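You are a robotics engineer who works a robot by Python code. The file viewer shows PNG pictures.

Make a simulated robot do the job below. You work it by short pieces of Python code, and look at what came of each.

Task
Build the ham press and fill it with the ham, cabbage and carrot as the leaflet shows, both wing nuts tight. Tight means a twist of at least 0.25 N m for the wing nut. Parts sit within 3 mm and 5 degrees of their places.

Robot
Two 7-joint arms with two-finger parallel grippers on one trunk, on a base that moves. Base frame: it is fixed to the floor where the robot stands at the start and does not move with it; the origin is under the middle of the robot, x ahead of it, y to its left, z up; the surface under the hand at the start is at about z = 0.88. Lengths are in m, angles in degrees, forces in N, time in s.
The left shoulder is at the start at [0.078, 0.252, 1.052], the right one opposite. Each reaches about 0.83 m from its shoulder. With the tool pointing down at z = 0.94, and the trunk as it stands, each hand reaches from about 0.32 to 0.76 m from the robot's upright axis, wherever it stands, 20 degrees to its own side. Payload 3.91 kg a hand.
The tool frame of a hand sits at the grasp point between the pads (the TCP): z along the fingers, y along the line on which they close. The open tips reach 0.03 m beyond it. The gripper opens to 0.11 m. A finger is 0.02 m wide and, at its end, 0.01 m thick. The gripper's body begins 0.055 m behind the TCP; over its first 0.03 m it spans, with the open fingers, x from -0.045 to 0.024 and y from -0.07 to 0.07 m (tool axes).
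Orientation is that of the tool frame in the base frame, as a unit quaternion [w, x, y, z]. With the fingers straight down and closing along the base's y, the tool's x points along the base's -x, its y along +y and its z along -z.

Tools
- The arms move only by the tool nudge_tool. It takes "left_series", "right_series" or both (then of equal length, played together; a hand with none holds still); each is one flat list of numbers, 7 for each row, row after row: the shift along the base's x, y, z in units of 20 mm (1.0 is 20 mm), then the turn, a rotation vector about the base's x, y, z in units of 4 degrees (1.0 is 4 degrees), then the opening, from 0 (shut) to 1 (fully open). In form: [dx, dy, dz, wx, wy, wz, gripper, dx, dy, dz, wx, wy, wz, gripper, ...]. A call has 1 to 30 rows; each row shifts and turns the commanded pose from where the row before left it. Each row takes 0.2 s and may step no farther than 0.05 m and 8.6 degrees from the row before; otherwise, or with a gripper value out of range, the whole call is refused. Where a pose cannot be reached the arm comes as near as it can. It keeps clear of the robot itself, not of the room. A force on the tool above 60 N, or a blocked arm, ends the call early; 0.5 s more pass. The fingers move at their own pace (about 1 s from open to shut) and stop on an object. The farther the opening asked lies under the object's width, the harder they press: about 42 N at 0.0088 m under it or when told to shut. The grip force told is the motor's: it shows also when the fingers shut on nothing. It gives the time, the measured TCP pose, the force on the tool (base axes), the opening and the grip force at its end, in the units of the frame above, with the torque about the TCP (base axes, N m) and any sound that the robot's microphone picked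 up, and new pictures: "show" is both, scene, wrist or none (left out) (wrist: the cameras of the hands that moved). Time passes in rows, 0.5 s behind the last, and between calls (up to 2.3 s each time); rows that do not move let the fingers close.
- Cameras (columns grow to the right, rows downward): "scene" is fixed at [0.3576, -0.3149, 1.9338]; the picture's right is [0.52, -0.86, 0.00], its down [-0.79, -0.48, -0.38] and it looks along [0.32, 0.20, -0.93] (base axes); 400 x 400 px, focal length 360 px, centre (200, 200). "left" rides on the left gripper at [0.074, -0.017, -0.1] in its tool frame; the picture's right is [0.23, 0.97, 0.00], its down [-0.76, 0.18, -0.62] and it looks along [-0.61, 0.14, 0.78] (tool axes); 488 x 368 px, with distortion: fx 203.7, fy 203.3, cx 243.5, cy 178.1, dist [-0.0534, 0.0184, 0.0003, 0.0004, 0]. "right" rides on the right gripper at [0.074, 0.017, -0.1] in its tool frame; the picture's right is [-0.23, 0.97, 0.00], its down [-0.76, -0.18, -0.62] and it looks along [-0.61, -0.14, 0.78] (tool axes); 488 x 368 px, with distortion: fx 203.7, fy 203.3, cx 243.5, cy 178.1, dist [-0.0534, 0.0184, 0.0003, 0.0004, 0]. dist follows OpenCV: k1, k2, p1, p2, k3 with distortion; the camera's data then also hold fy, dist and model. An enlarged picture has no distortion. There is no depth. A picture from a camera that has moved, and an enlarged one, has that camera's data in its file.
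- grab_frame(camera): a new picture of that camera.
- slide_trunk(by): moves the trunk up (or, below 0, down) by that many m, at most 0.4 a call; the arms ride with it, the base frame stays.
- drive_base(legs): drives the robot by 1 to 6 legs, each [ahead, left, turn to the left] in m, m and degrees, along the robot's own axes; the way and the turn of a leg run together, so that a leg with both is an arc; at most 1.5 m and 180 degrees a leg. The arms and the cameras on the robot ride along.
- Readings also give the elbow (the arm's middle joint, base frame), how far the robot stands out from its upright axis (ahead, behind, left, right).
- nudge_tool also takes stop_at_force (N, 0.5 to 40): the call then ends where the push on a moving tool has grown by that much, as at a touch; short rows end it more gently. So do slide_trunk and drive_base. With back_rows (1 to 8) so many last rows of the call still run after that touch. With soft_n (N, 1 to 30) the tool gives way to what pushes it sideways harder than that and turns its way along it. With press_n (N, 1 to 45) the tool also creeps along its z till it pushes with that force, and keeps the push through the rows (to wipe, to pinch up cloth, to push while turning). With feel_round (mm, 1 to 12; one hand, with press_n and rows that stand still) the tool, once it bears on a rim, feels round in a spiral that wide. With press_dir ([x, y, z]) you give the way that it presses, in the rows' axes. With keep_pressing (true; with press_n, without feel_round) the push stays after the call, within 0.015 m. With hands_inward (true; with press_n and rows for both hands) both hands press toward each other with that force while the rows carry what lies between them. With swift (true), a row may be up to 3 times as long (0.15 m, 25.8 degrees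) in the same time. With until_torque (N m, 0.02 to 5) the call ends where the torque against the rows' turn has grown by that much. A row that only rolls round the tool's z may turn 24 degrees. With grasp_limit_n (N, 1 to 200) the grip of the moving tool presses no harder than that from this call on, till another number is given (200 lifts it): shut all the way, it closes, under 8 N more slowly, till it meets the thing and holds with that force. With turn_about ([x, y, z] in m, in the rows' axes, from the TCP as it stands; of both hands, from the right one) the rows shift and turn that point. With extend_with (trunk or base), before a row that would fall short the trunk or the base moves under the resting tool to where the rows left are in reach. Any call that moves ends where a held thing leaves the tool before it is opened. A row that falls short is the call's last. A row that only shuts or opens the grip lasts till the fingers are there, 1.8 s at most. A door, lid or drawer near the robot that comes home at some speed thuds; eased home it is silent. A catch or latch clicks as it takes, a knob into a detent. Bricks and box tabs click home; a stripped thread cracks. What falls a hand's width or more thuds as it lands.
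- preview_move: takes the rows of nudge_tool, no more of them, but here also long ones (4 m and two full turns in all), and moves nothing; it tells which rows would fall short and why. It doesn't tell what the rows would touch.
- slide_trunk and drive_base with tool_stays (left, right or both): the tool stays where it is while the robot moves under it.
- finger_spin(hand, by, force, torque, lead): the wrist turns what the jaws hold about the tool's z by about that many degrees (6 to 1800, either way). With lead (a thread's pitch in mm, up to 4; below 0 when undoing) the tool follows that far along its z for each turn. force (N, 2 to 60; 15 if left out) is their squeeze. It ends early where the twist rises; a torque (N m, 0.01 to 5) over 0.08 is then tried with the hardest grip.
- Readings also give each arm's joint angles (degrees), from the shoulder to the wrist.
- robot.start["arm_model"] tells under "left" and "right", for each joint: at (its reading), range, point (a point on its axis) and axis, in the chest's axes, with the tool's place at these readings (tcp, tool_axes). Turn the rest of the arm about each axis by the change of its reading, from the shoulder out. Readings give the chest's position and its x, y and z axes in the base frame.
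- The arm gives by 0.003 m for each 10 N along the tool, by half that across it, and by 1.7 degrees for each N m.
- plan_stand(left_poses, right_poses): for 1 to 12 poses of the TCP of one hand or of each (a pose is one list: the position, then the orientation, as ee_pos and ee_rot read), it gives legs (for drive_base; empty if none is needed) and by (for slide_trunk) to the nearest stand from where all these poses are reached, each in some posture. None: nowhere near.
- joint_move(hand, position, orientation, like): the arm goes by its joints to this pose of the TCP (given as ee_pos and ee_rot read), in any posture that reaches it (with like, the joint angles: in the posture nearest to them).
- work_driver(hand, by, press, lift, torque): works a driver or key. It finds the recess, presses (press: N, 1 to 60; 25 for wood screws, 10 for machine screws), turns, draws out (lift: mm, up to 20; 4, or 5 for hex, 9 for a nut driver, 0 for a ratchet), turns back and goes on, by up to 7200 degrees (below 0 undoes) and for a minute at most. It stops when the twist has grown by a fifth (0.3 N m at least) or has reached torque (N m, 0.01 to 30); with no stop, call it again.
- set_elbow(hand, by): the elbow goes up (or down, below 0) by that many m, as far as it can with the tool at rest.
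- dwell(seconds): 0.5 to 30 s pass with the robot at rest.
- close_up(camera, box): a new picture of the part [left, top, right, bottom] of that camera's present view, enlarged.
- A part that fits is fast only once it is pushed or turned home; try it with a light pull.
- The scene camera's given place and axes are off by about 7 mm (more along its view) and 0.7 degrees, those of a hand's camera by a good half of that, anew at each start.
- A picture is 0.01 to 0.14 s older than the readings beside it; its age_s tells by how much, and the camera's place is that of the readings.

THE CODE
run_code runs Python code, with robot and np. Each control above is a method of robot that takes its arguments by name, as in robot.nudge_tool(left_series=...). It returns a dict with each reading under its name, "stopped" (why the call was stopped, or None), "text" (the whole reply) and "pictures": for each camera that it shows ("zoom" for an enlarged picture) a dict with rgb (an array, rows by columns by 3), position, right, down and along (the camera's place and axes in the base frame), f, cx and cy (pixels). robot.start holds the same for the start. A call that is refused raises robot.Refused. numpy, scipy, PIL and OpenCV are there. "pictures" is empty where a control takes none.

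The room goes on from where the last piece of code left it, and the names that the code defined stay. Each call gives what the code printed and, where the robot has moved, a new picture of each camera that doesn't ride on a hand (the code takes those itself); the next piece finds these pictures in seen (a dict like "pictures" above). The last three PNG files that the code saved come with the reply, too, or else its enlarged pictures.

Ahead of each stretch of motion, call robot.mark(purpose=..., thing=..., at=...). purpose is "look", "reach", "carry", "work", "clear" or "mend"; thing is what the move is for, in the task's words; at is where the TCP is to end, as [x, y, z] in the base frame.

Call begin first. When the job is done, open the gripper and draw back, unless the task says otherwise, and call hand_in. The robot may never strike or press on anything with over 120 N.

Request:
begin()

```text
The code runs in /workdir/runs/start0.
clock: 0.0
left_ee_pos: [0.4189, 0.1071, 1.1801]
left_ee_rot: [0.0, -0.001, 1.0, 0.0]
left_wrist_force: [0.5, 0.0, 0.2]
left_moment: [0.03, 0.01, 0.0]
left_gripper_width: 0.11
left_grasp_force: 0.1
left_joint angles: [154.6, 25.4, -74.5, 92.3, 123.0, -115.2, 78.6]
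left_elbow: [0.3389, 0.3691, 1.2274]
right_ee_pos: [0.3888, -0.1863, 1.2102]
right_ee_rot: [-0.001, -0.001, 1.0, 0.0]
right_wrist_force: [0.8, -0.8, 0.3]
right_moment: [-0.02, 0.01, -0.02]
right_gripper_width: 0.1098
right_grasp_force: 0.1
right_joint angles: [167.2, 37.7, -84.8, 96.4, -48.1, 115.2, -109.8]
right_elbow: [0.2785, -0.4316, 1.2511]
trunk travel left (down, up): [-0.315, 0.2]
robot x, y, heading: [-0.0015, 0.0039, 0.1]
stands out: [0.464, 0.313, 0.441, 0.501]
chest position: [0.0621, 0.001, 1.0637]
chest axes: [[0.8403, 0.0, -0.5421], [0.0, 1.0, 0.0], [0.5421, 0.0, 0.8403]]
at 0 s; pictures: scene
```

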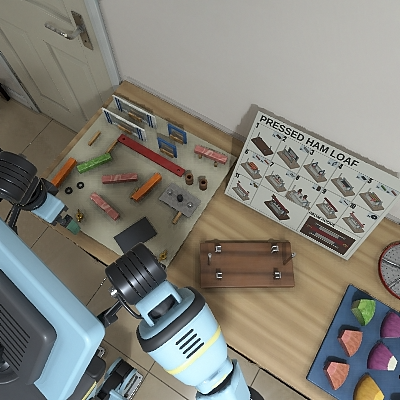

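```python
from PIL import Image
import cv2, os
print(os.getcwd())
def save(p,name,scale=1):
    im=Image.fromarray(np.asarray(p['rgb']).astype(np.uint8))
    if scale!=1: im=im.resize((int(im.width*scale),int(im.height*scale)),Image.LANCZOS)
    im.save(name)
def cu(cam,box,name,scale=1):
    r=robot.close_up(camera=cam,box=box)
    p=r['pictures']['zoom']
    save(p,name,scale)
    return p
print(robot.start.keys())
print({k:v for k,v in robot.start['pictures']['scene'].items() if k!='rgb'})
p=cu('scene',[220,95,400,275],'leaf.png')
print(p['rgb'].shape,{k:v for k,v in p.items() if k!='rgb'})
p=cu('scene',[40,85,240,285],'parts.png')
p=cu('scene',[185,205,305,325],'base.png')
```

```text
/workdir/runs/start0
dict_keys(['stopped', 'text', 'clock', 'left_ee_pos', 'left_ee_rot', 'left_wrist_force', 'left_moment', 'left_gripper_width', 'left_grasp_force', 'left_joint angles', 'left_elbow', 'right_ee_pos', 'right_ee_rot', 'right_wrist_force', 'right_moment', 'right_gripper_width', 'right_grasp_force', 'right_joint angles', 'right_elbow', 'trunk travel left (down, up)', 'robot x, y, heading', 'stands out', 'chest position', 'chest axes', 'pictures', 'arm_model'])
{'position': array([ 0.3576, -0.3149,  1.9338]), 'right': array([ 0.5166, -0.8563,  0.    ]), 'down': array([-0.7924, -0.478 , -0.3789]), 'along': array([ 0.3245,  0.1957, -0.9254]), 'f': 360.4, 'cx': 200.0, 'cy': 200.0, 'age_s': 0.026}
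(400, 400, 3) {'position': array([ 0.3576, -0.3149,  1.9338]), 'right': array([ 0.5166, -0.8563,  0.    ]), 'down': array([-0.7924, -0.478 , -0.3789]), 'along': array([ 0.3245,  0.1957, -0.9254]), 'f': 800.9, 'cx': -44.4, 'cy': 233.3, 'age_s': 0.026}
at 0 s; pictures: leaf.png, parts.png, base.png
```

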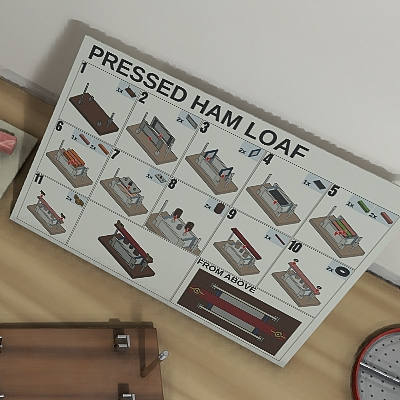

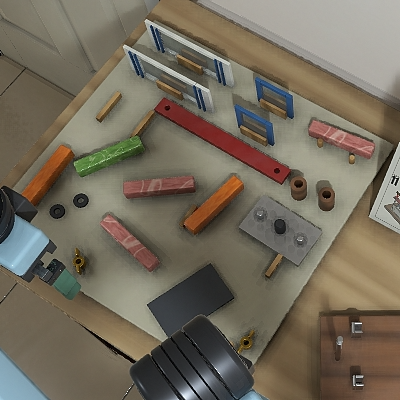

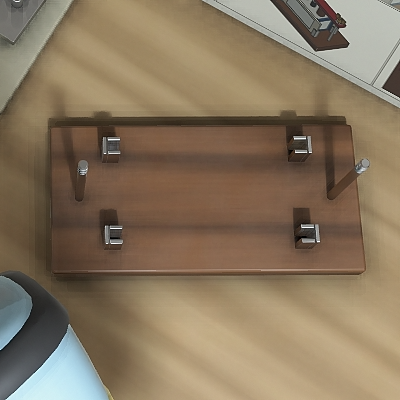

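```python
def mosaic(cam,box,tile=66,S=6):
    l,t,r,b=box
    W=int((r-l)*S);H=int((b-t)*S)
    out=np.zeros((H,W,3),np.float32);wt=np.zeros((H,W,1),np.float32)
    xs=np.unique(np.minimum(np.arange(l,r,tile-6),r-tile)); ys=np.unique(np.minimum(np.arange(t,b,tile-6),b-tile))
    for y in ys:
        for x in xs:
            p=robot.close_up(camera=cam,box=[int(x),int(y),int(x+tile),int(y+tile)])['pictures']['zoom']
            im=cv2.resize(np.asarray(p['rgb']),(tile*S,tile*S),interpolation=cv2.INTER_CUBIC)
            out[(y-t)*S:(y-t+tile)*S,(x-l)*S:(x-l+tile)*S]+=im; wt[(y-t)*S:(y-t+tile)*S,(x-l)*S:(x-l+tile)*S]+=1
    return (out/np.maximum(wt,1)).astype(np.uint8)
L=mosaic('scene',[220,95,400,275])
Image.fromarray(L).save('leafbig.png')
# corners
src=np.float32([[85,35],[400+ 20,150+20],[283,365],[10,218]])*L.shape[0]/400
print(L.shape)
```

```text
(1080, 1080, 3)
at 0 s; pictures: leafbig.png
```

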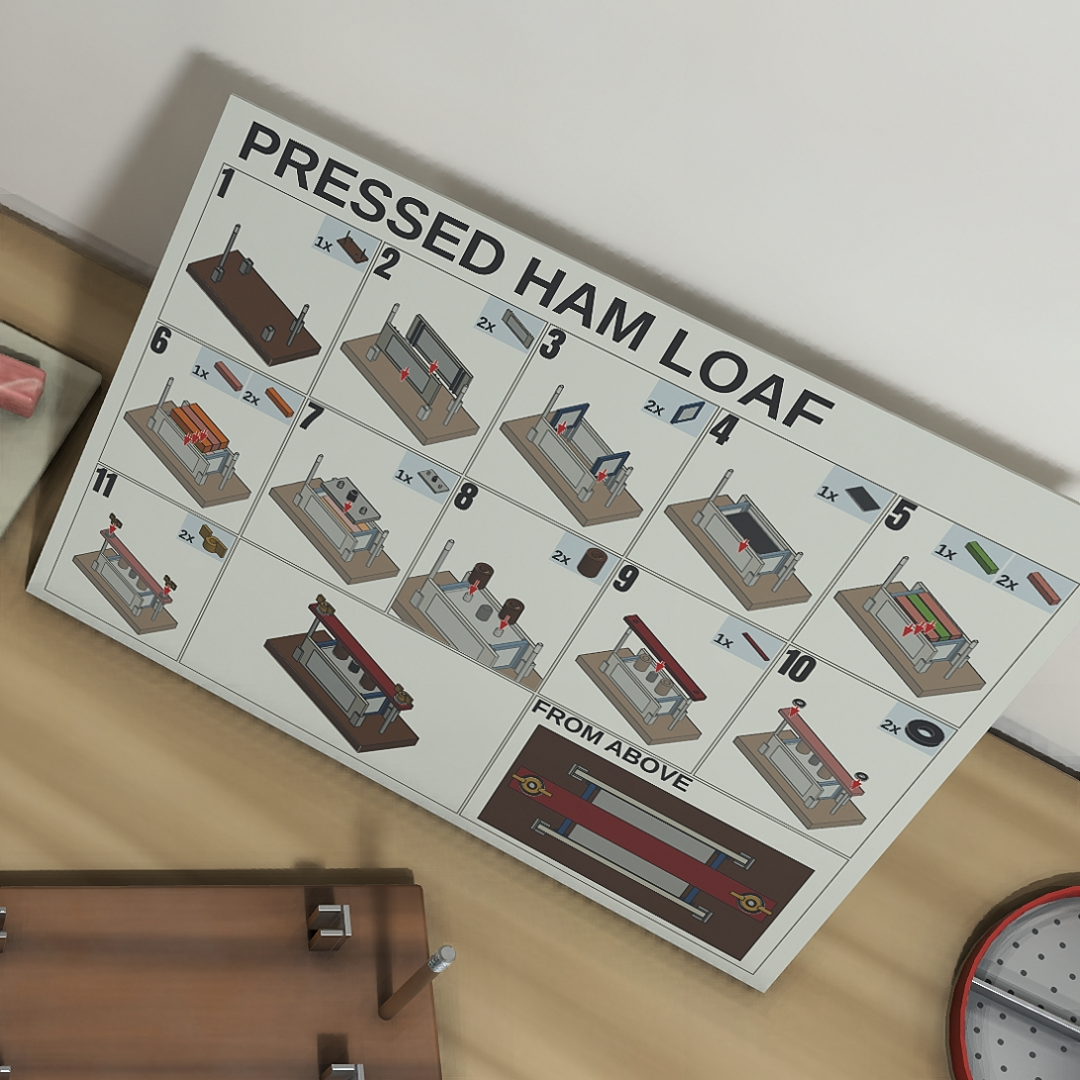

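```python
src=np.float32([[232,95],[1130,522],[765,992],[26,592]])
W,H=2000,1400
M=cv2.getPerspectiveTransform(src,np.float32([[0,0],[W,0],[W,H],[0,H]]))
R=cv2.warpPerspective(L,M,(W,H),flags=cv2.INTER_CUBIC)
Image.fromarray(R[150:950,0:1200]).save('l1.png')
Image.fromarray(R[150:950,800:2000]).save('l2.png')
Image.fromarray(R[850:1400,0:2000]).save('l3.png')
```

```text
at 0 s; pictures: l1.png, l2.png, l3.png
```

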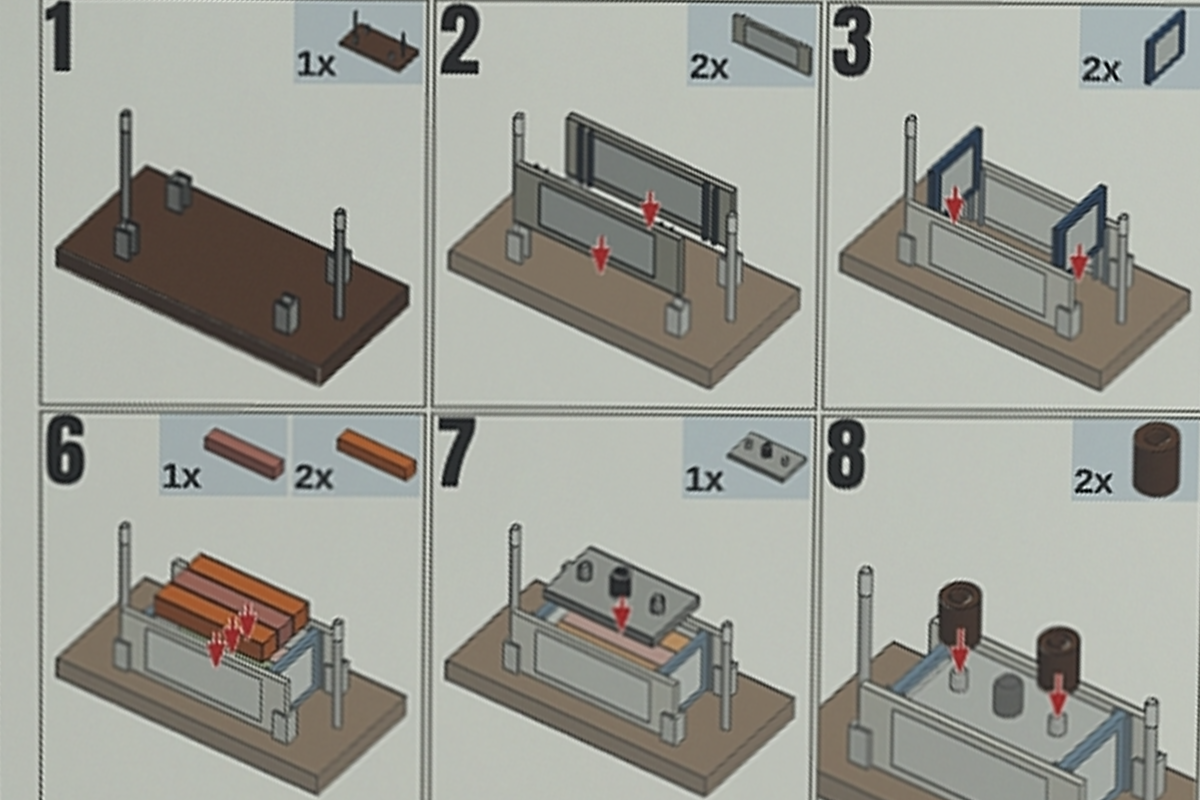

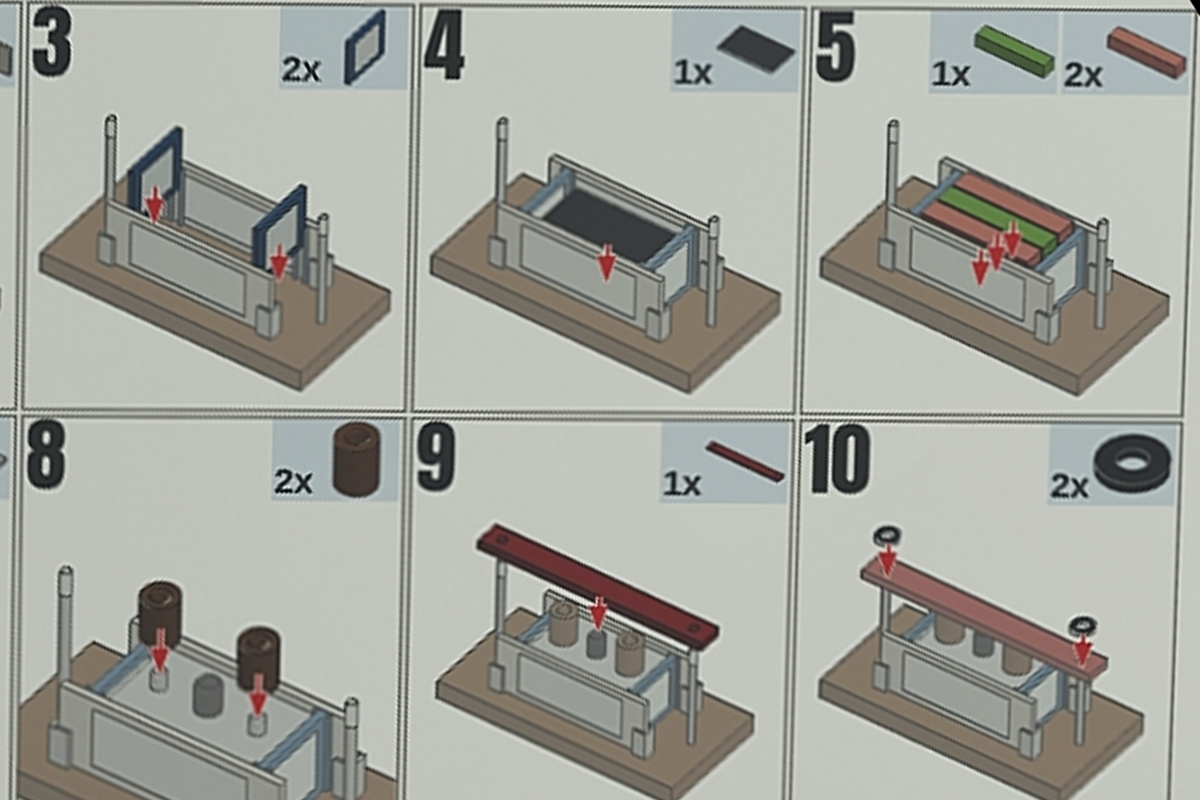

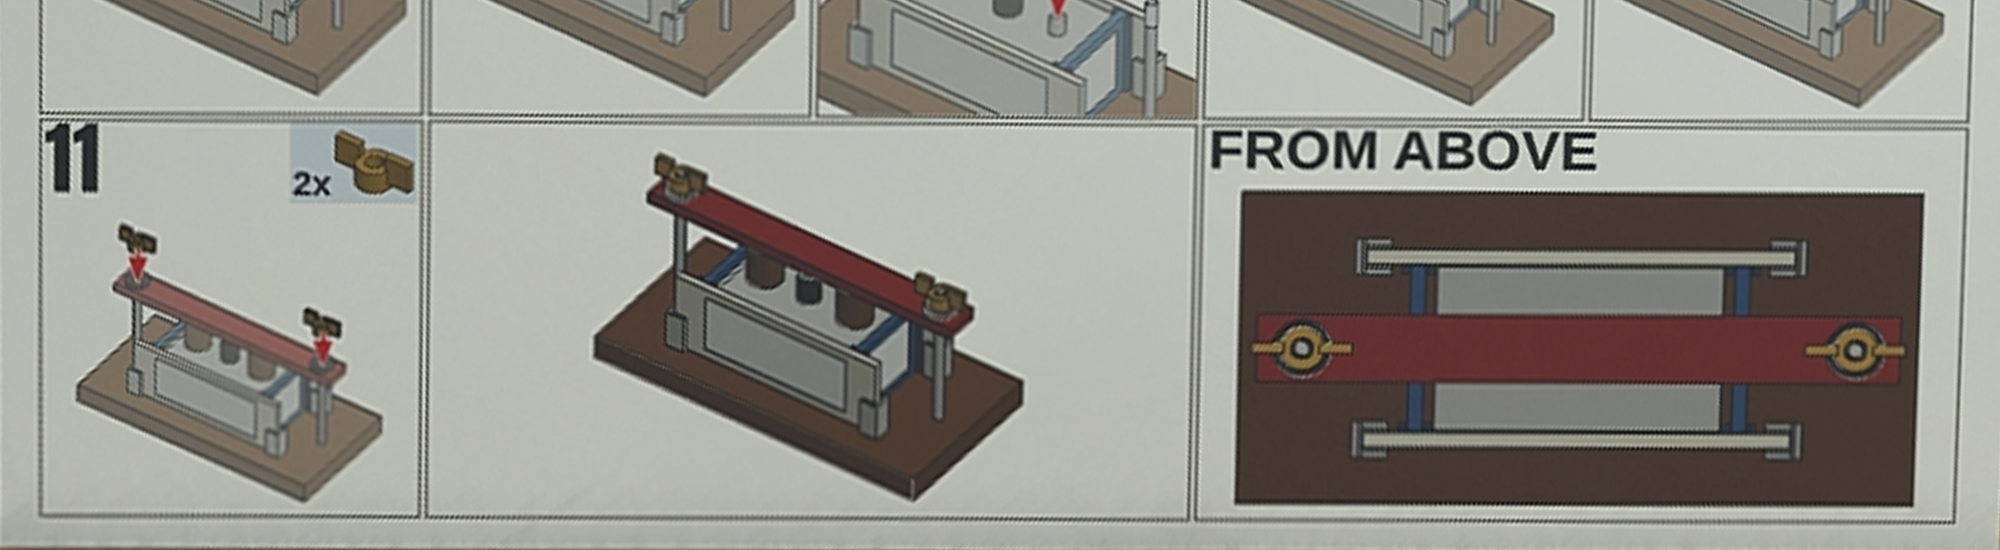

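```python
P=mosaic('scene',[40,85,240,285])
Image.fromarray(P).save('partsbig.png')
for c in ['left','right']:
    r=robot.grab_frame(camera=c)
    p=r['pictures'][c]
    print({k:v for k,v in p.items() if k!='rgb'})
    save(p,c+'.png',2)
print(robot.start['arm_model'])
```

```text
{'position': array([0.3461, 0.0907, 1.2798]), 'right': array([-2.283e-01,  9.736e-01, -7.000e-04]), 'down': array([0.7606, 0.1788, 0.6241]), 'along': array([ 0.6077,  0.1419, -0.7813]), 'f': 203.7, 'cx': 243.5, 'cy': 178.1, 'fy': 203.3, 'dist': array([-0.0534,  0.0184,  0.0003,  0.0004,  0.    ]), 'model': 'radial', 'age_s': 0.024}
{'position': array([ 0.3159, -0.1663,  1.3118]), 'right': array([ 2.282e-01,  9.736e-01, -1.000e-04]), 'down': array([ 0.7613, -0.1785,  0.6233]), 'along': array([ 0.6068, -0.1422, -0.782 ]), 'f': 203.7, 'cx': 243.5, 'cy': 178.1, 'fy': 203.3, 'dist': array([-0.0534,  0.0184,  0.0003,  0.0004,  0.    ]), 'model': 'radial', 'age_s': 0.033}
{'left': {'at': [154.61, 25.44, -74.47, 92.33, 123.02, -115.17, 78.65], 'range': [[-66.0, 170.0], [-23.0, 147.0], [-147.0, 147.0], [2.0, 144.0], [-164.0, 164.0], [-115.0, 115.0], [-172.0, 172.0]], 'point': [[0.02, 0.182, 0.0], [0.02, 0.252, 0.0], [0.0587, 0.2949, 0.0815], [0.1469, 0.3688, 0.2862], [0.1506, 0.2935, 0.356], [0.1338, 0.1082, 0.451], [0.1637, 0.1082, 0.4048]], 'axis': [[0.0, -1.0, 0.0], [-0.9034, 0.0, 0.4287], [-0.3872, -0.4295, -0.8159], [0.9197, -0.2418, -0.3092], [0.0802, 0.8868, -0.4551], [-0.8234, -0.1984, -0.5317], [-0.5426, 0.0005, 0.84]], 'slides': [False, False, False, False, False, False, False], 'tcp': [0.2369, 0.1081, 0.2914], 'tool_axes': [[-0.84, -0.0016, -0.5426], [-0.001, 1.0, -0.0013], [0.5426, -0.0005, -0.84]]}, 'right': {'at': [167.22, 37.67, -84.82, 96.4, -48.06, 115.16, -109.77], 'range': [[-66.0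, 170.0], [-23.0, 147.0], [-147.0, 147.0], [2.0, 144.0], [-164.0, 164.0], [-115.0, 115.0], [-172.0, 172.0]], 'point': [[0.02, -0.182, 0.0], [0.02, -0.252, 0.0], [0.0375, -0.313, 0.0771], [0.0797, -0.4317, 0.2753], [0.0877, -0.3636, 0.3518], [0.0933, -0.1857, 0.4612], [0.1231, -0.1857, 0.415]], 'axis': [[0.0, -1.0, 0.0], [0.9752, 0.0, -0.2212], [0.1751, -0.6111, 0.7719], [-0.9835, -0.0715, 0.1665], [0.0267, 0.8515, 0.5236], [-0.7906, 0.3385, -0.5102], [0.5423, 0.0003, -0.8402]], 'slides': [False, False, False, False, False, False, False], 'tcp': [0.1963, -0.1857, 0.3016], 'tool_axes': [[-0.8402, 0.0003, -0.5423], [0.0001, 1.0, 0.0004], [0.5423, 0.0003, -0.8402]]}}
at 0 s; pictures: partsbig.png, left.png, right.png
```

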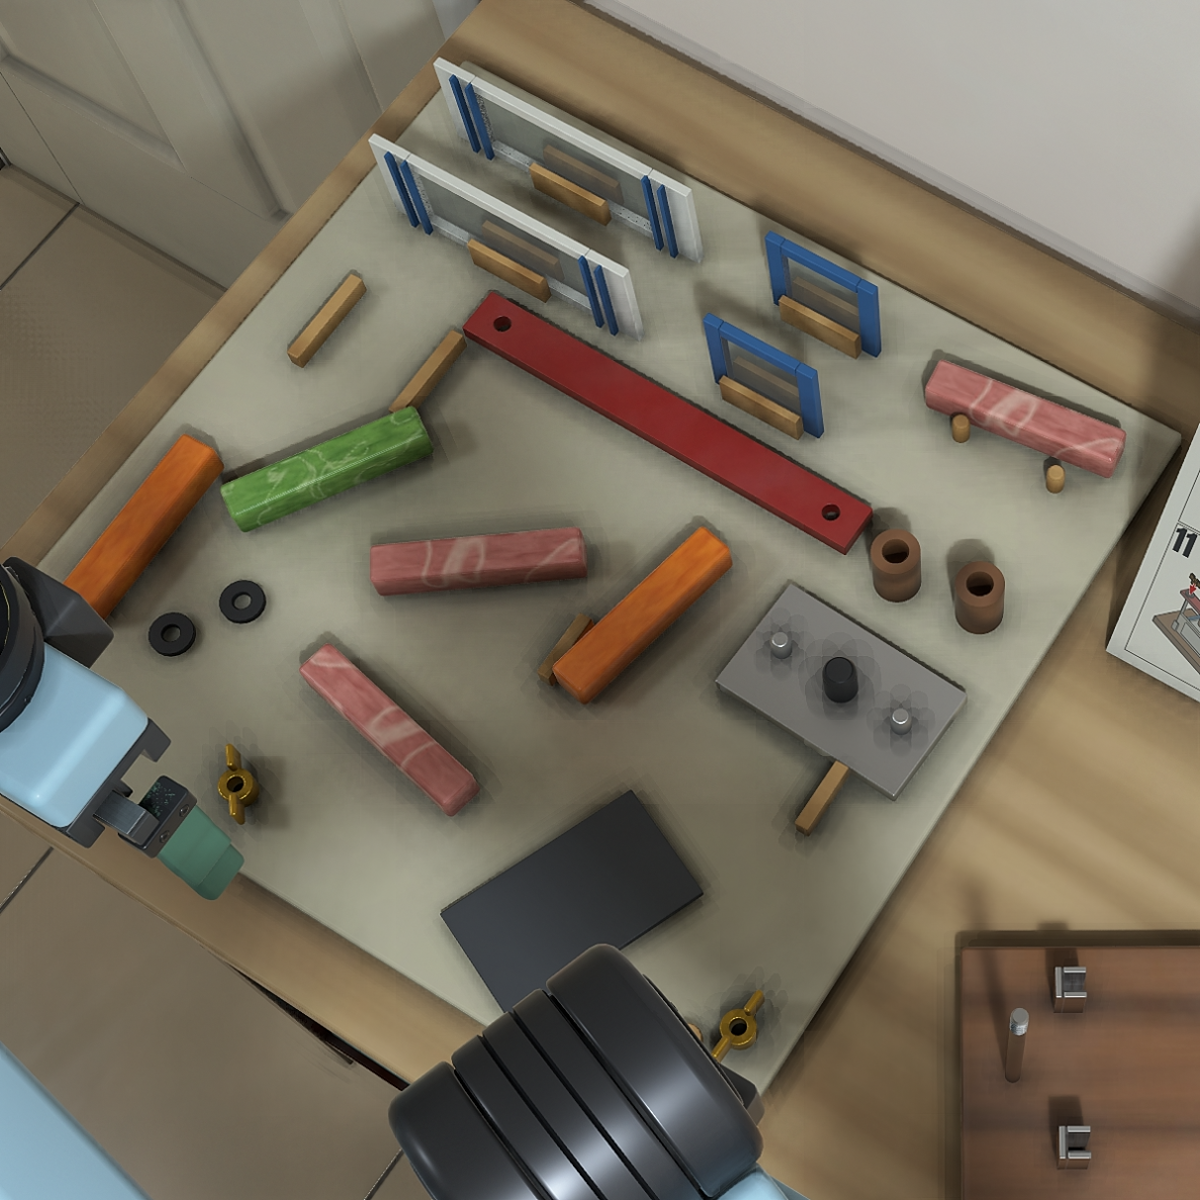

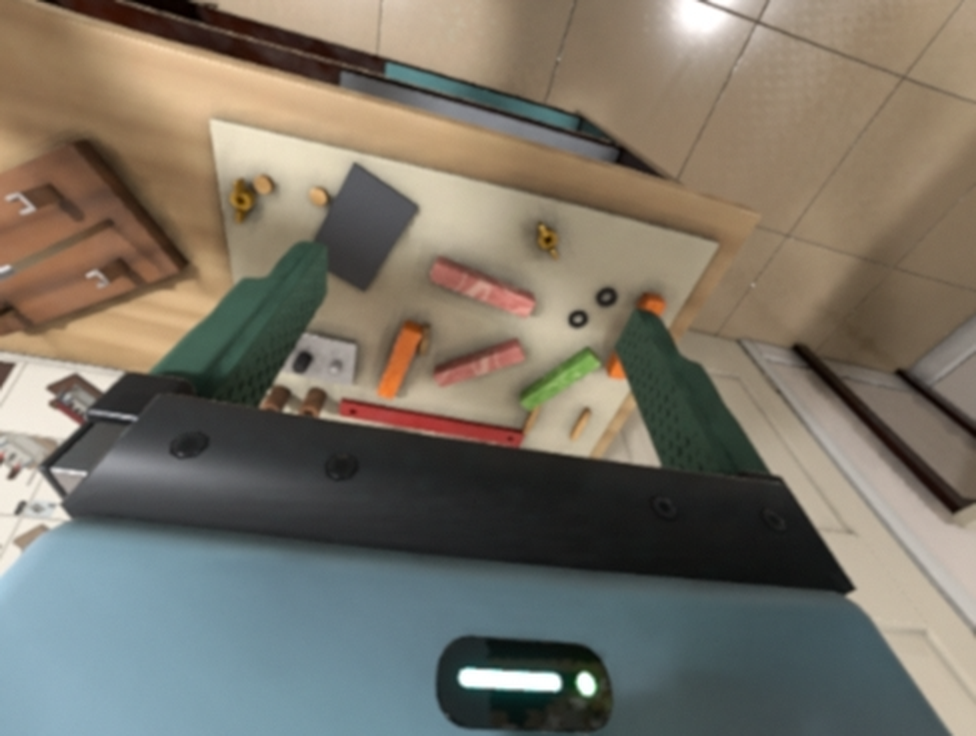

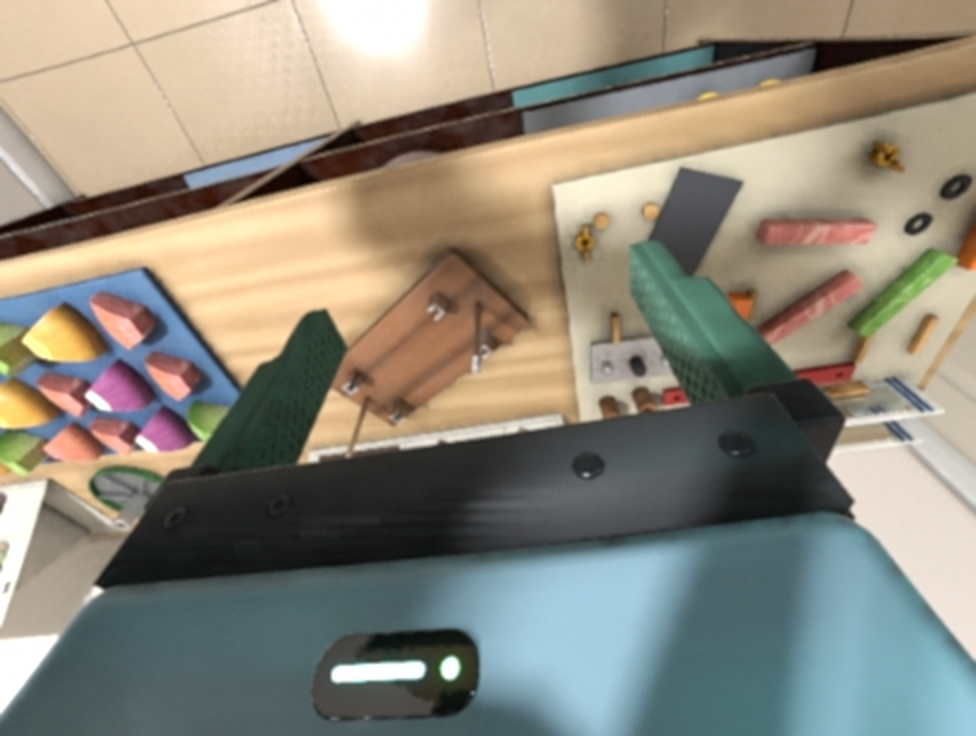

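```python
from scipy.spatial.transform import Rotation as Rot
from scipy.optimize import least_squares
from PIL import ImageDraw
np.set_printoptions(precision=4,suppress=True,linewidth=160)
def q2R(q): return Rot.from_quat([q[1],q[2],q[3],q[0]]).as_matrix()
def R2q(R):
    q=Rot.from_matrix(R).as_quat(); return [q[3],q[0],q[1],q[2]]
def camR(p):
    M=np.stack([p['right'],p['down'],p['along']],1)
    u,s,vt=np.linalg.svd(M); return u@vt
def proj(p,X):
    X=np.atleast_2d(np.asarray(X,float)); c=(X-p['position'])@camR(p)
    x=c[:,0]/c[:,2]; y=c[:,1]/c[:,2]
    if p.get('dist') is not None:
        k1,k2,p1,p2,k3=p['dist']; r2=x*x+y*y; k=1+k1*r2+k2*r2**2+k3*r2**3
        x,y=x*k+2*p1*x*y+p2*(r2+2*x*x), y*k+p1*(r2+2*y*y)+2*p2*x*y
    return np.stack([p['f']*x+p['cx'],p.get('fy',p['f'])*y+p['cy']],1)
def ray(p,uv):
    x=(uv[0]-p['cx'])/p['f']; y=(uv[1]-p['cy'])/p.get('fy',p['f'])
    if p.get('dist') is not None:
        x,y=cv2.undistortPoints(np.array([[[x,y]]],float),np.eye(3),np.array(p['dist'],float))[0,0]
    d=camR(p)@np.array([x,y,1.]); return d/np.linalg.norm(d)
def onz(p,uv,z):
    d=ray(p,uv); return p['position']+d*(z-p['position'][2])/d[2]
def tri(obs):
    A=np.zeros((3,3));b=np.zeros(3)
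    for p,uv in obs:
        d=ray(p,uv);Q=np.eye(3)-np.outer(d,d);A+=Q;b+=Q@p['position']
    X=np.linalg.solve(A,b)
    return X,[np.round(proj(p,X)[0]-uv,1) for p,uv in obs]
S0=dict(robot.start['pictures']['scene'])
def mos(cam,box,tile=66,S=6):
    im=mosaic(cam,box,tile,S)
    p=robot.close_up(camera=cam,box=[box[0],box[1],box[0]+tile,box[1]+tile])['pictures']['zoom']
    q=dict(p); k=tile*S/p['rgb'].shape[1]
    q.update(rgb=im,f=p['f']*k,cx=p['cx']*k,cy=p['cy']*k)
    return q
def ortho(p,z,xr,yr,res=0.0005,grid=0.05):
    xs=np.arange(xr[1],xr[0],-res); ys=np.arange(yr[1],yr[0],-res)
    Y,X=np.meshgrid(ys,xs)
    uv=proj(p,np.stack([X.ravel(),Y.ravel(),np.full(X.size,z)],1)).astype(np.float32)
    im=cv2.remap(np.asarray(p['rgb']),uv[:,0].reshape(X.shape)-.5,uv[:,1].reshape(X.shape)-.5,cv2.INTER_CUBIC)
    im=Image.fromarray(im);d=ImageDraw.Draw(im,'RGBA')
    if grid:
        for x in np.arange(np.ceil(xr[0]/grid)*grid,xr[1],grid):
            v=(xr[1]-x)/res; d.line([0,v,im.width,v],fill=(0,255,255,70)); d.text((2,v),'%.3f'%x,fill=(255,255,0))
        for y in np.arange(np.ceil(yr[0]/grid)*grid,yr[1],grid):
            u=(yr[1]-y)/res; d.line([u,0,u,im.height],fill=(0,255,255,70)); d.text((u,2),'%.3f'%y,fill=(255,255,0))
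    return im
SA=mos('scene',[20,80,320,320])
print({k:v for k,v in SA.items() if k!='rgb'},SA['rgb'].shape)
ortho(SA,0.885,(0.30,0.86),(-0.45,0.42),res=0.0005).save('o.png')
L0=robot.grab_frame(camera='left')['pictures']['left'];R0=robot.grab_frame(camera='right')['pictures']['right']
z=robot.close_up(camera='right',box=[140,100,290,250])['pictures']['zoom']; print({k:v for k,v in z.items() if k!='rgb'},z['rgb'].shape); save(z,'z.png',2)
```

```text
{'position': array([ 0.3576, -0.3149,  1.9338]), 'right': array([ 0.5166, -0.8563,  0.    ]), 'down': array([-0.7924, -0.478 , -0.3789]), 'along': array([ 0.3245,  0.1957, -0.9254]), 'f': 2162.259, 'cx': 1079.991, 'cy': 720.0269999999999, 'age_s': 0.026} (1440, 1800, 3)
{'position': array([ 0.3159, -0.1663,  1.3118]), 'right': array([ 0.2282,  0.9736, -0.0001]), 'down': array([ 0.7613, -0.1785,  0.6233]), 'along': array([ 0.6068, -0.1422, -0.782 ]), 'f': 495.0, 'cx': 315.2, 'cy': 194.0, 'age_s': 0.033} (372, 488, 3)
at 0 s; pictures: o.png, z.png
```

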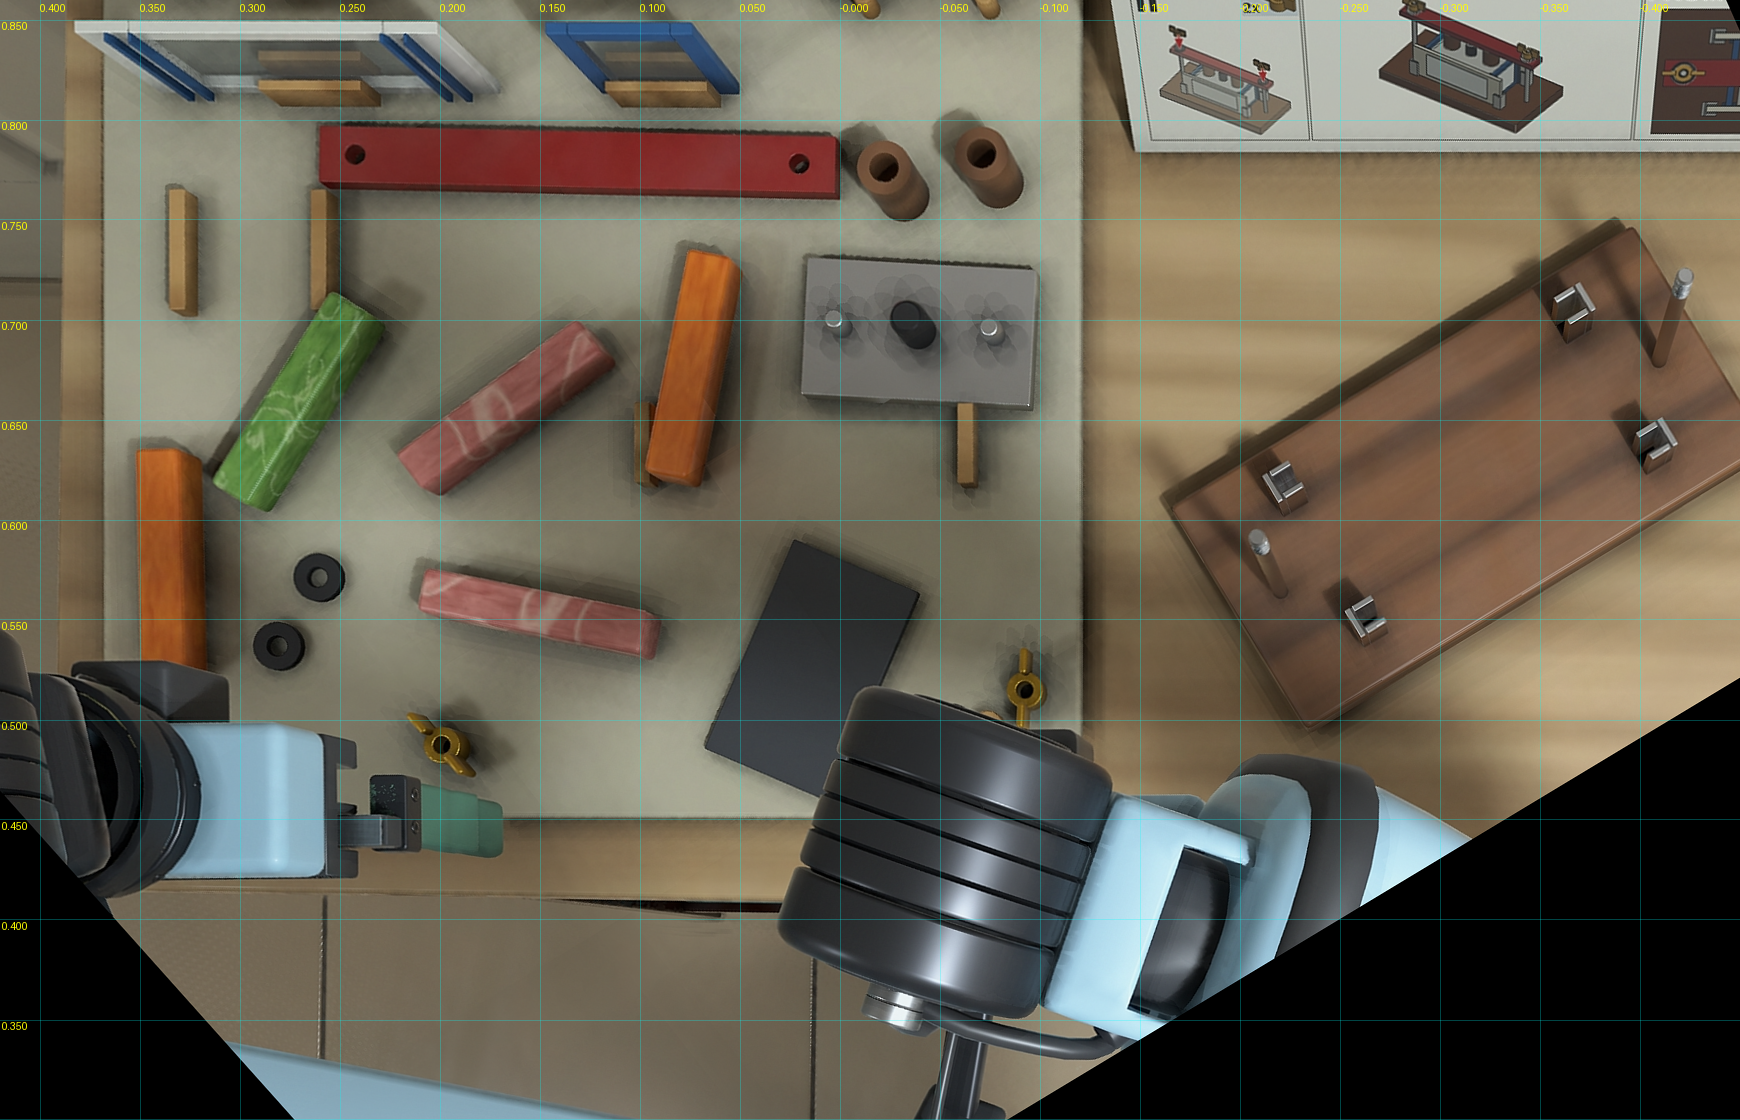

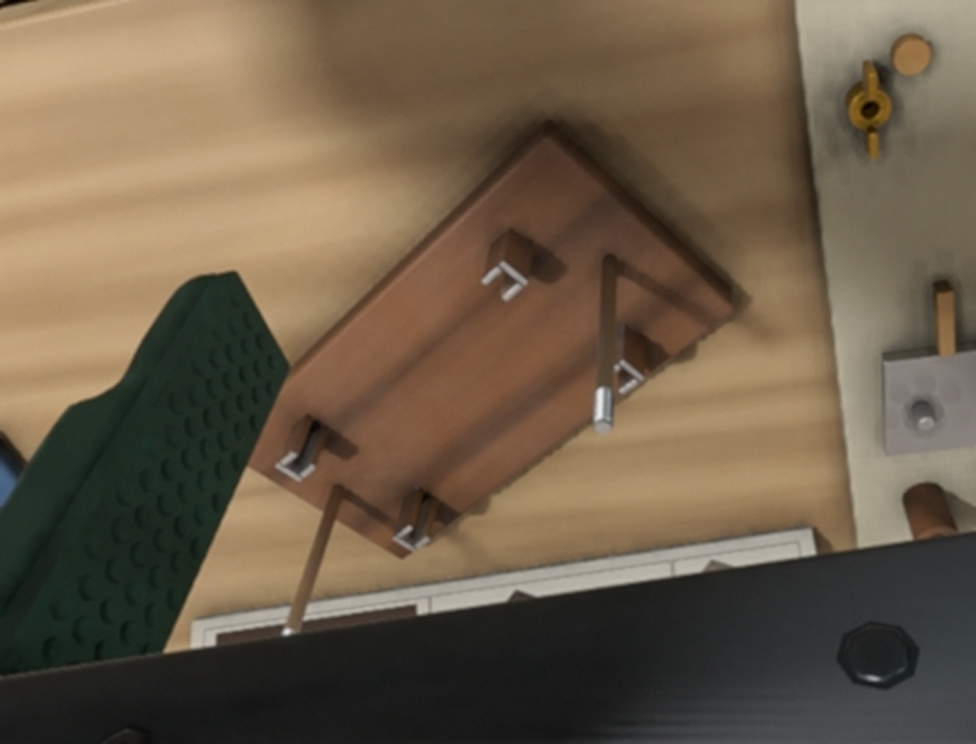

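```python
def wmos(cam,box=(0,0,488,250),f=900,step=(100,76)):
    # undistorted sharp mosaic from a hand camera
    base=robot.grab_frame(camera=cam)['pictures'][cam]
    l,t,r,b=box
    cs=[]
    for u in np.linspace(l,r,5):
        for v in np.linspace(t,b,5):
            d=camR(base).T@ray(base,(u,v)); cs.append(d[:2]/d[2])
    cs=np.array(cs); x0,y0=cs.min(0); x1,y1=cs.max(0)
    W=int((x1-x0)*f);H=int((y1-y0)*f); cx=-x0*f; cy=-y0*f
    out=np.zeros((H,W,3),np.float32);wt=np.zeros((H,W),np.float32)
    sx,sy=step
    xs=np.unique(np.clip(np.arange(l,r-8,sx-8),0,488-sx)); ys=np.unique(np.clip(np.arange(t,b-8,sy-8),0,368-sy))
    for y in ys:
        for x in xs:
            p=robot.close_up(camera=cam,box=[int(x),int(y),int(x+sx),int(y+sy)])['pictures']['zoom']
            k=f/p['f']
            A=np.float32([[k,0,cx-k*p['cx']+.5*k-.5],[0,k,cy-k*p['cy']+.5*k-.5]])
            im=np.asarray(p['rgb']).astype(np.float32); h,w=im.shape[:2]
            wy=np.minimum(np.arange(h)+.5,h-.5-np.arange(h)).clip(0,30); wx=np.minimum(np.arange(w)+.5,w-.5-np.arange(w)).clip(0,30)
            m=np.outer(wy-1,wx-1).clip(0).astype(np.float32); m[:2]=0;m[-2:]=0;m[:,:2]=0;m[:,-2:]=0
            mw=cv2.warpAffine(m,A,(W,H)); out+=cv2.warpAffine(im,A,(W,H),flags=cv2.INTER_CUBIC)*mw[...,None]; wt+=mw
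    q={k:base[k] for k in ('position','right','down','along')}
    q.update(rgb=(out/np.maximum(wt,1e-3)[...,None]).clip(0,255).astype(np.uint8),f=f,cx=cx,cy=cy,cam=cam)
    return q
import time
t=time.time()
LA=wmos('left',(0,40,400,240)); RA=wmos('right',(120,60,488,240))
print(time.time()-t,LA['rgb'].shape,RA['rgb'].shape)
save(LA,'LA.png');save(RA,'RA.png')
def Rdown(yaw):
    # yaw=0: closing along base y, camera toward -x
    return Rot.from_euler('z',yaw,degrees=True).as_matrix()@np.diag([-1.,1,-1])
def pose(p,yaw): return list(p)+R2q(Rdown(yaw))
for yaw in (90,-90):
    print(yaw,robot.plan_stand(left_poses=[pose([0.885,0.26,0.955],yaw)])['text'])
    print(yaw,robot.plan_stand(right_poses=[pose([0.885,0.08,0.955],yaw)])['text'])
```

```text
18.565125226974487 (919, 1838, 3) (825, 1684, 3)
90 legs: [[0.075, 0.15, 0.0], [0.0, 0.0, -60.0]]
by: 0.0
90 legs: [[0.6, 0.675, 0.0]]
by: 0.0
-90 legs: [[0.075, 0.15, 0.0], [0.0, 0.0, -60.0]]
by: 0.0
-90 legs: [[0.6, 0.675, 0.0]]
by: 0.0
at 0 s; pictures: scene, LA.png, RA.png
```

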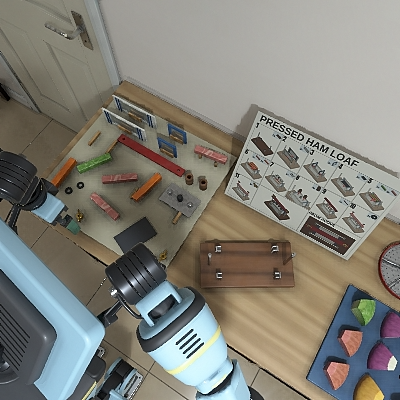

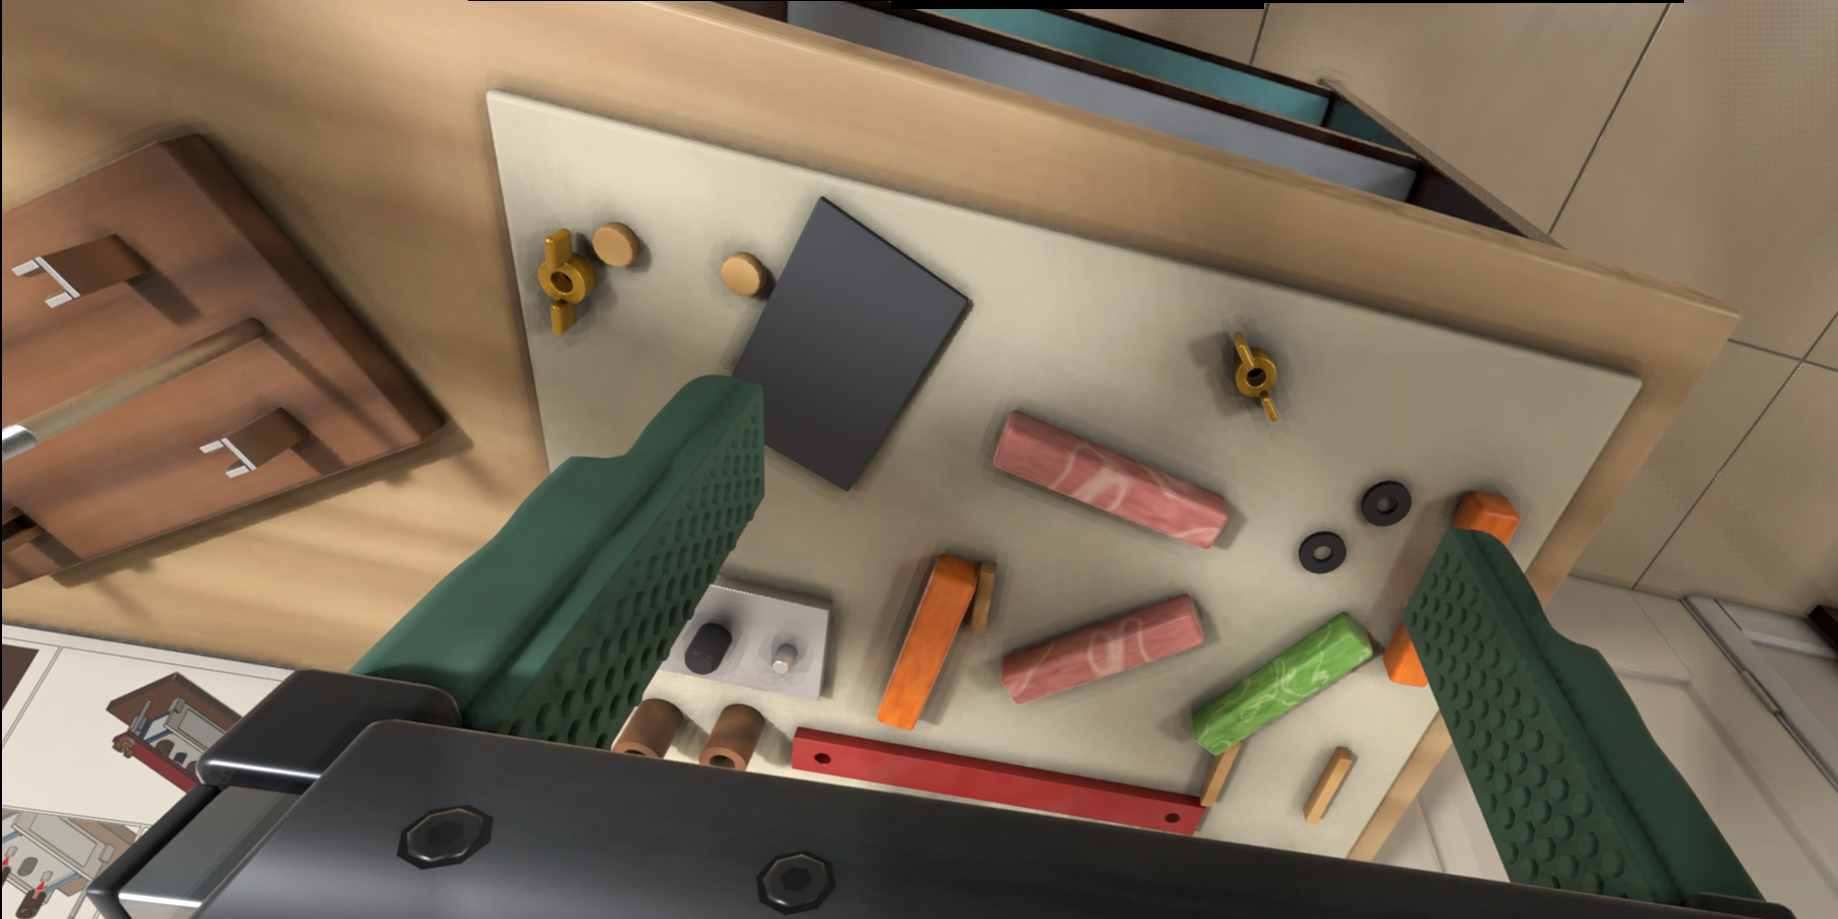

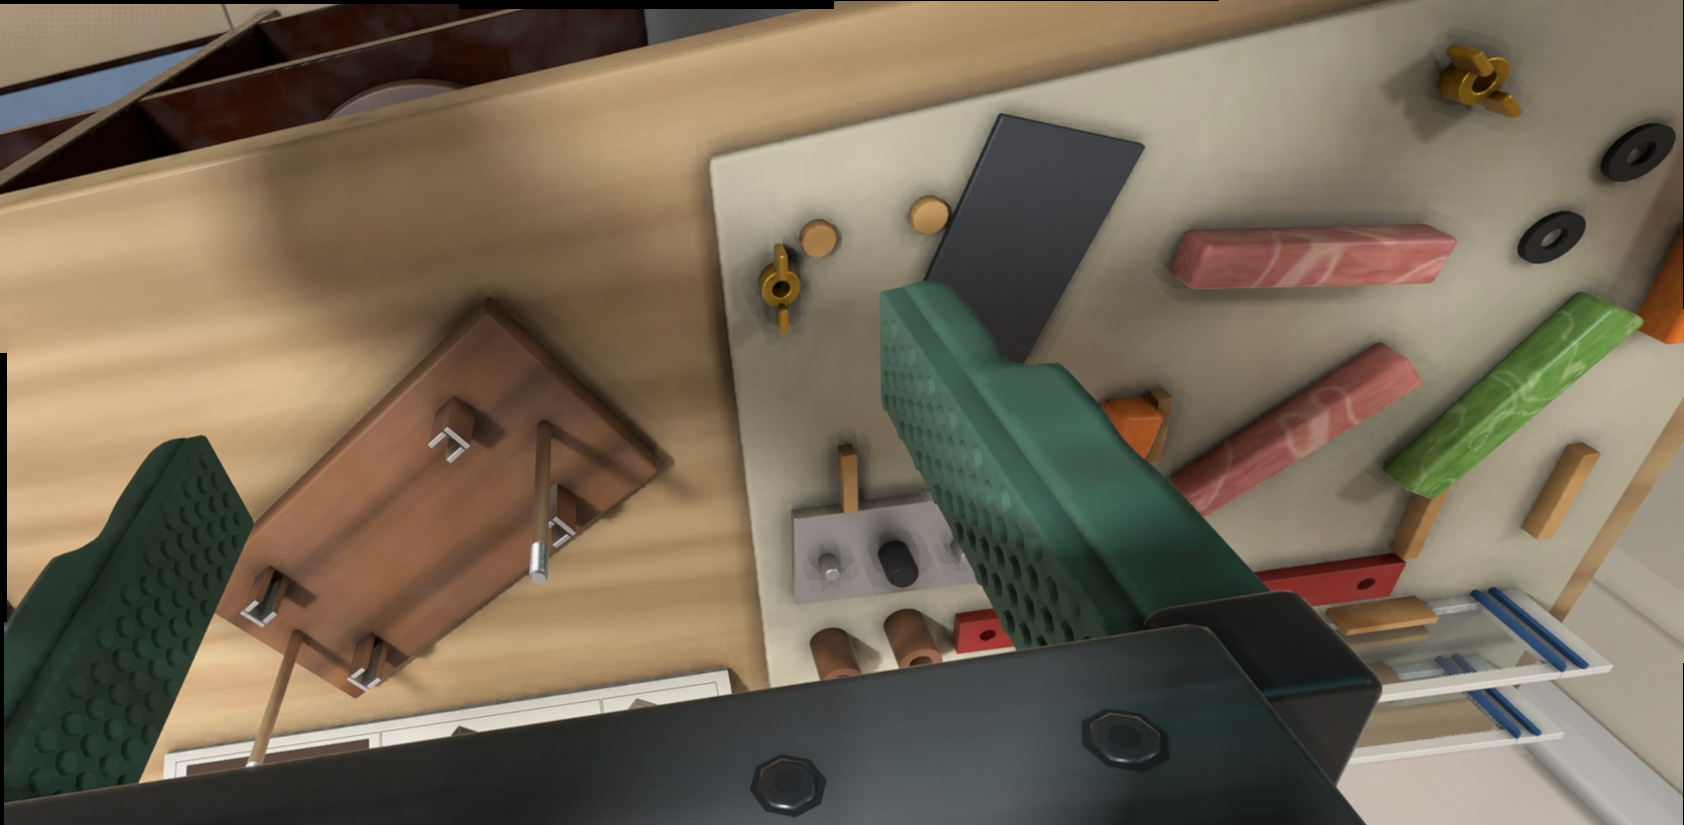

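```python
ST=robot.start
def rows_to(hand,p,R,g=1.0,st=None):
    st=st or ST
    p0=np.array(st[hand+'_ee_pos']);R0_=q2R(st[hand+'_ee_rot'])
    return list((np.array(p)-p0)/0.02)+list(np.degrees(Rot.from_matrix(R@R0_.T).as_rotvec())/4)+[g]
for hand,p,yaw in [('left',[0.885,0.26,0.955],-89),('left',[0.82,0.26,0.955],-89),('left',[0.82,0.26,0.955],89),('left',[0.78,0.26,0.955],-89),('left',[0.74,0.26,0.955],-89),('left',[0.70,0.26,0.955],-89),('right',[0.68,-0.41,1.04],0),('right',[0.87,-0.05,0.915],89),('left',[0.62,-0.31,0.96],-60)]:
    r=robot.preview_move(**{hand+'_series':rows_to(hand,p,Rdown(yaw))})
    print(hand,p,yaw,r['text'])
```

```text
left [0.885, 0.26, 0.955] -89 left hand would fall short: row 1 (row 1: the arm is stretched; short by 0.223 m and 36.0 degrees; no clear posture reaches the last pose from here; it does with the base 0.3 m ahead and 0.0 to the left; with extend_with the robot looks for a place from which the rows are in reach)
left [0.82, 0.26, 0.955] -89 left hand would fall short: row 1 (row 1: the arm is stretched; short by 0.144 m and 26.0 degrees; no clear posture reaches the last pose from here; it does with the base 0.2 m ahead and 0.0 to the left; with extend_with the robot looks for a place from which the rows are in reach)
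left [0.82, 0.26, 0.955] 89 left hand would fall short: row 1 (row 1: the arm is stretched; short by 0.144 m and 26.0 degrees; no clear posture reaches the last pose from here; it does with the base 0.2 m ahead and 0.0 to the left; with extend_with the robot looks for a place from which the rows are in reach)
left [0.78, 0.26, 0.955] -89 left hand would fall short: row 1 (row 1: the arm is stretched; short by 0.092 m and 18.0 degrees; no clear posture reaches the last pose from here; it does with the base 0.2 m ahead and 0.0 to the left; with extend_with the robot looks for a place from which the rows are in reach)
left [0.74, 0.26, 0.955] -89 left hand would fall short: row 1 (row 1: the arm is stretched; short by 0.036 m and 8.0 degrees; no clear posture reaches the last pose from here; it does with the base 0.1 m ahead and 0.0 to the left; it does with the tool turned by [1.0, -30.0, 0.0] degrees about the base axes; with extend_with the robot looks for a place from which the rows are in reach)
left [0.7, 0.26, 0.955] -89 every row is in reach
right [0.68, -0.41, 1.04] 0 right hand would fall short: row 1 (row 1: joint 7 at its end (1 is at the shoulder); short by 0.033 m and 0.0 degrees; the last pose is in reach with the trunk moved by 0.05 m; with extend_with the robot looks for a place from which the rows are in reach)
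right [0.87, -0.05, 0.915] 89 right hand would fall short: row 1 (row 1: joint 7 at its end (1 is at the shoulder); short by 0.321 m and 49.0 degrees; no clear posture reaches the last pose from here; it does with the base 0.3 m ahead and 0.0 to the left; with extend_with the robot looks for a place from which the rows are in reach)
left [0.62, -0.31, 0.96] -60 left hand would fall short: row 1 (row 1: the arm would meet the robot's body; short by 0.268 m and 31.0 degrees; no clear posture reaches the last pose from here; it does with the base 0.212 m ahead and -0.212 to the left and the trunk moved by -0.15; with extend_with the robot looks for a place from which the rows are in reach)
at 0 s; pictures: scene
```

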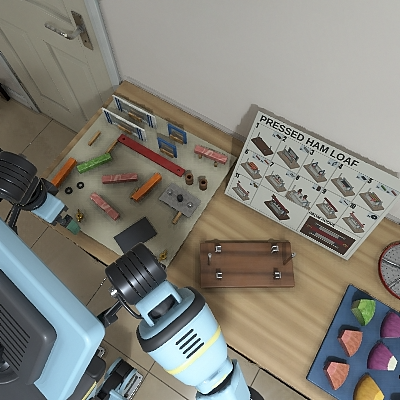

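```python
for i in range(3):
    r=robot.grab_frame(camera='right'); print([ (k,v) for k,v in r.items() if k not in('pictures',)], r['pictures']['right']['position'])
def sheet(items,name,half=40,k=5,cols=5,marks=None):
    # items: (pic,(u,v),label)
    tiles=[]
    for it in items:
        p,(u,v),lab=it[:3]
        u0,v0=int(round(u))-half,int(round(v))-half
        im=Image.fromarray(np.asarray(p['rgb'])).crop((u0,v0,u0+2*half,v0+2*half)).resize((2*half*k,)*2,Image.BICUBIC)
        d=ImageDraw.Draw(im,'RGBA')
        st=10 if half<=50 else (20 if half<=110 else 50)
        for a in range((u0//st+1)*st,u0+2*half,st):
            d.line([(a-u0)*k,0,(a-u0)*k,im.height],fill=(0,255,255,45)); d.text(((a-u0)*k-10,0),str(a),fill=(255,255,0))
        for a in range((v0//st+1)*st,v0+2*half,st):
            d.line([0,(a-v0)*k,im.width,(a-v0)*k],fill=(0,255,255,45)); d.text((0,(a-v0)*k-5),str(a),fill=(255,255,0))
        for (mu,mv) in (it[3] if len(it)>3 else [(u,v)]):
            x,y=(mu-u0)*k,(mv-v0)*k; d.line([x-5,y,x+5,y],fill=(255,0,255,255)); d.line([x,y-5,x,y+5],fill=(255,0,255,255))
        d.text((im.width/2-20,im.height-14),lab,fill=(0,255,0))
        tiles.append(im)
    n=len(tiles);w=tiles[0].width;cols=min(cols,n)
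    out=Image.new('RGB',(cols*w,((n+cols-1)//cols)*w))
    for i,t in enumerate(tiles): out.paste(t,((i%cols)*w,(i//cols)*w))
    out.save(name)
save(SA,'SA.png')
```

```text
[('stopped', None), ('text', 'taken'), ('taken', '')] [ 0.3159 -0.1663  1.3118]
[('stopped', None), ('text', 'taken'), ('taken', '')] [ 0.3159 -0.1663  1.3118]
[('stopped', None), ('text', 'taken'), ('taken', '')] [ 0.3159 -0.1663  1.3118]
at 0 s; pictures: SA.png
```

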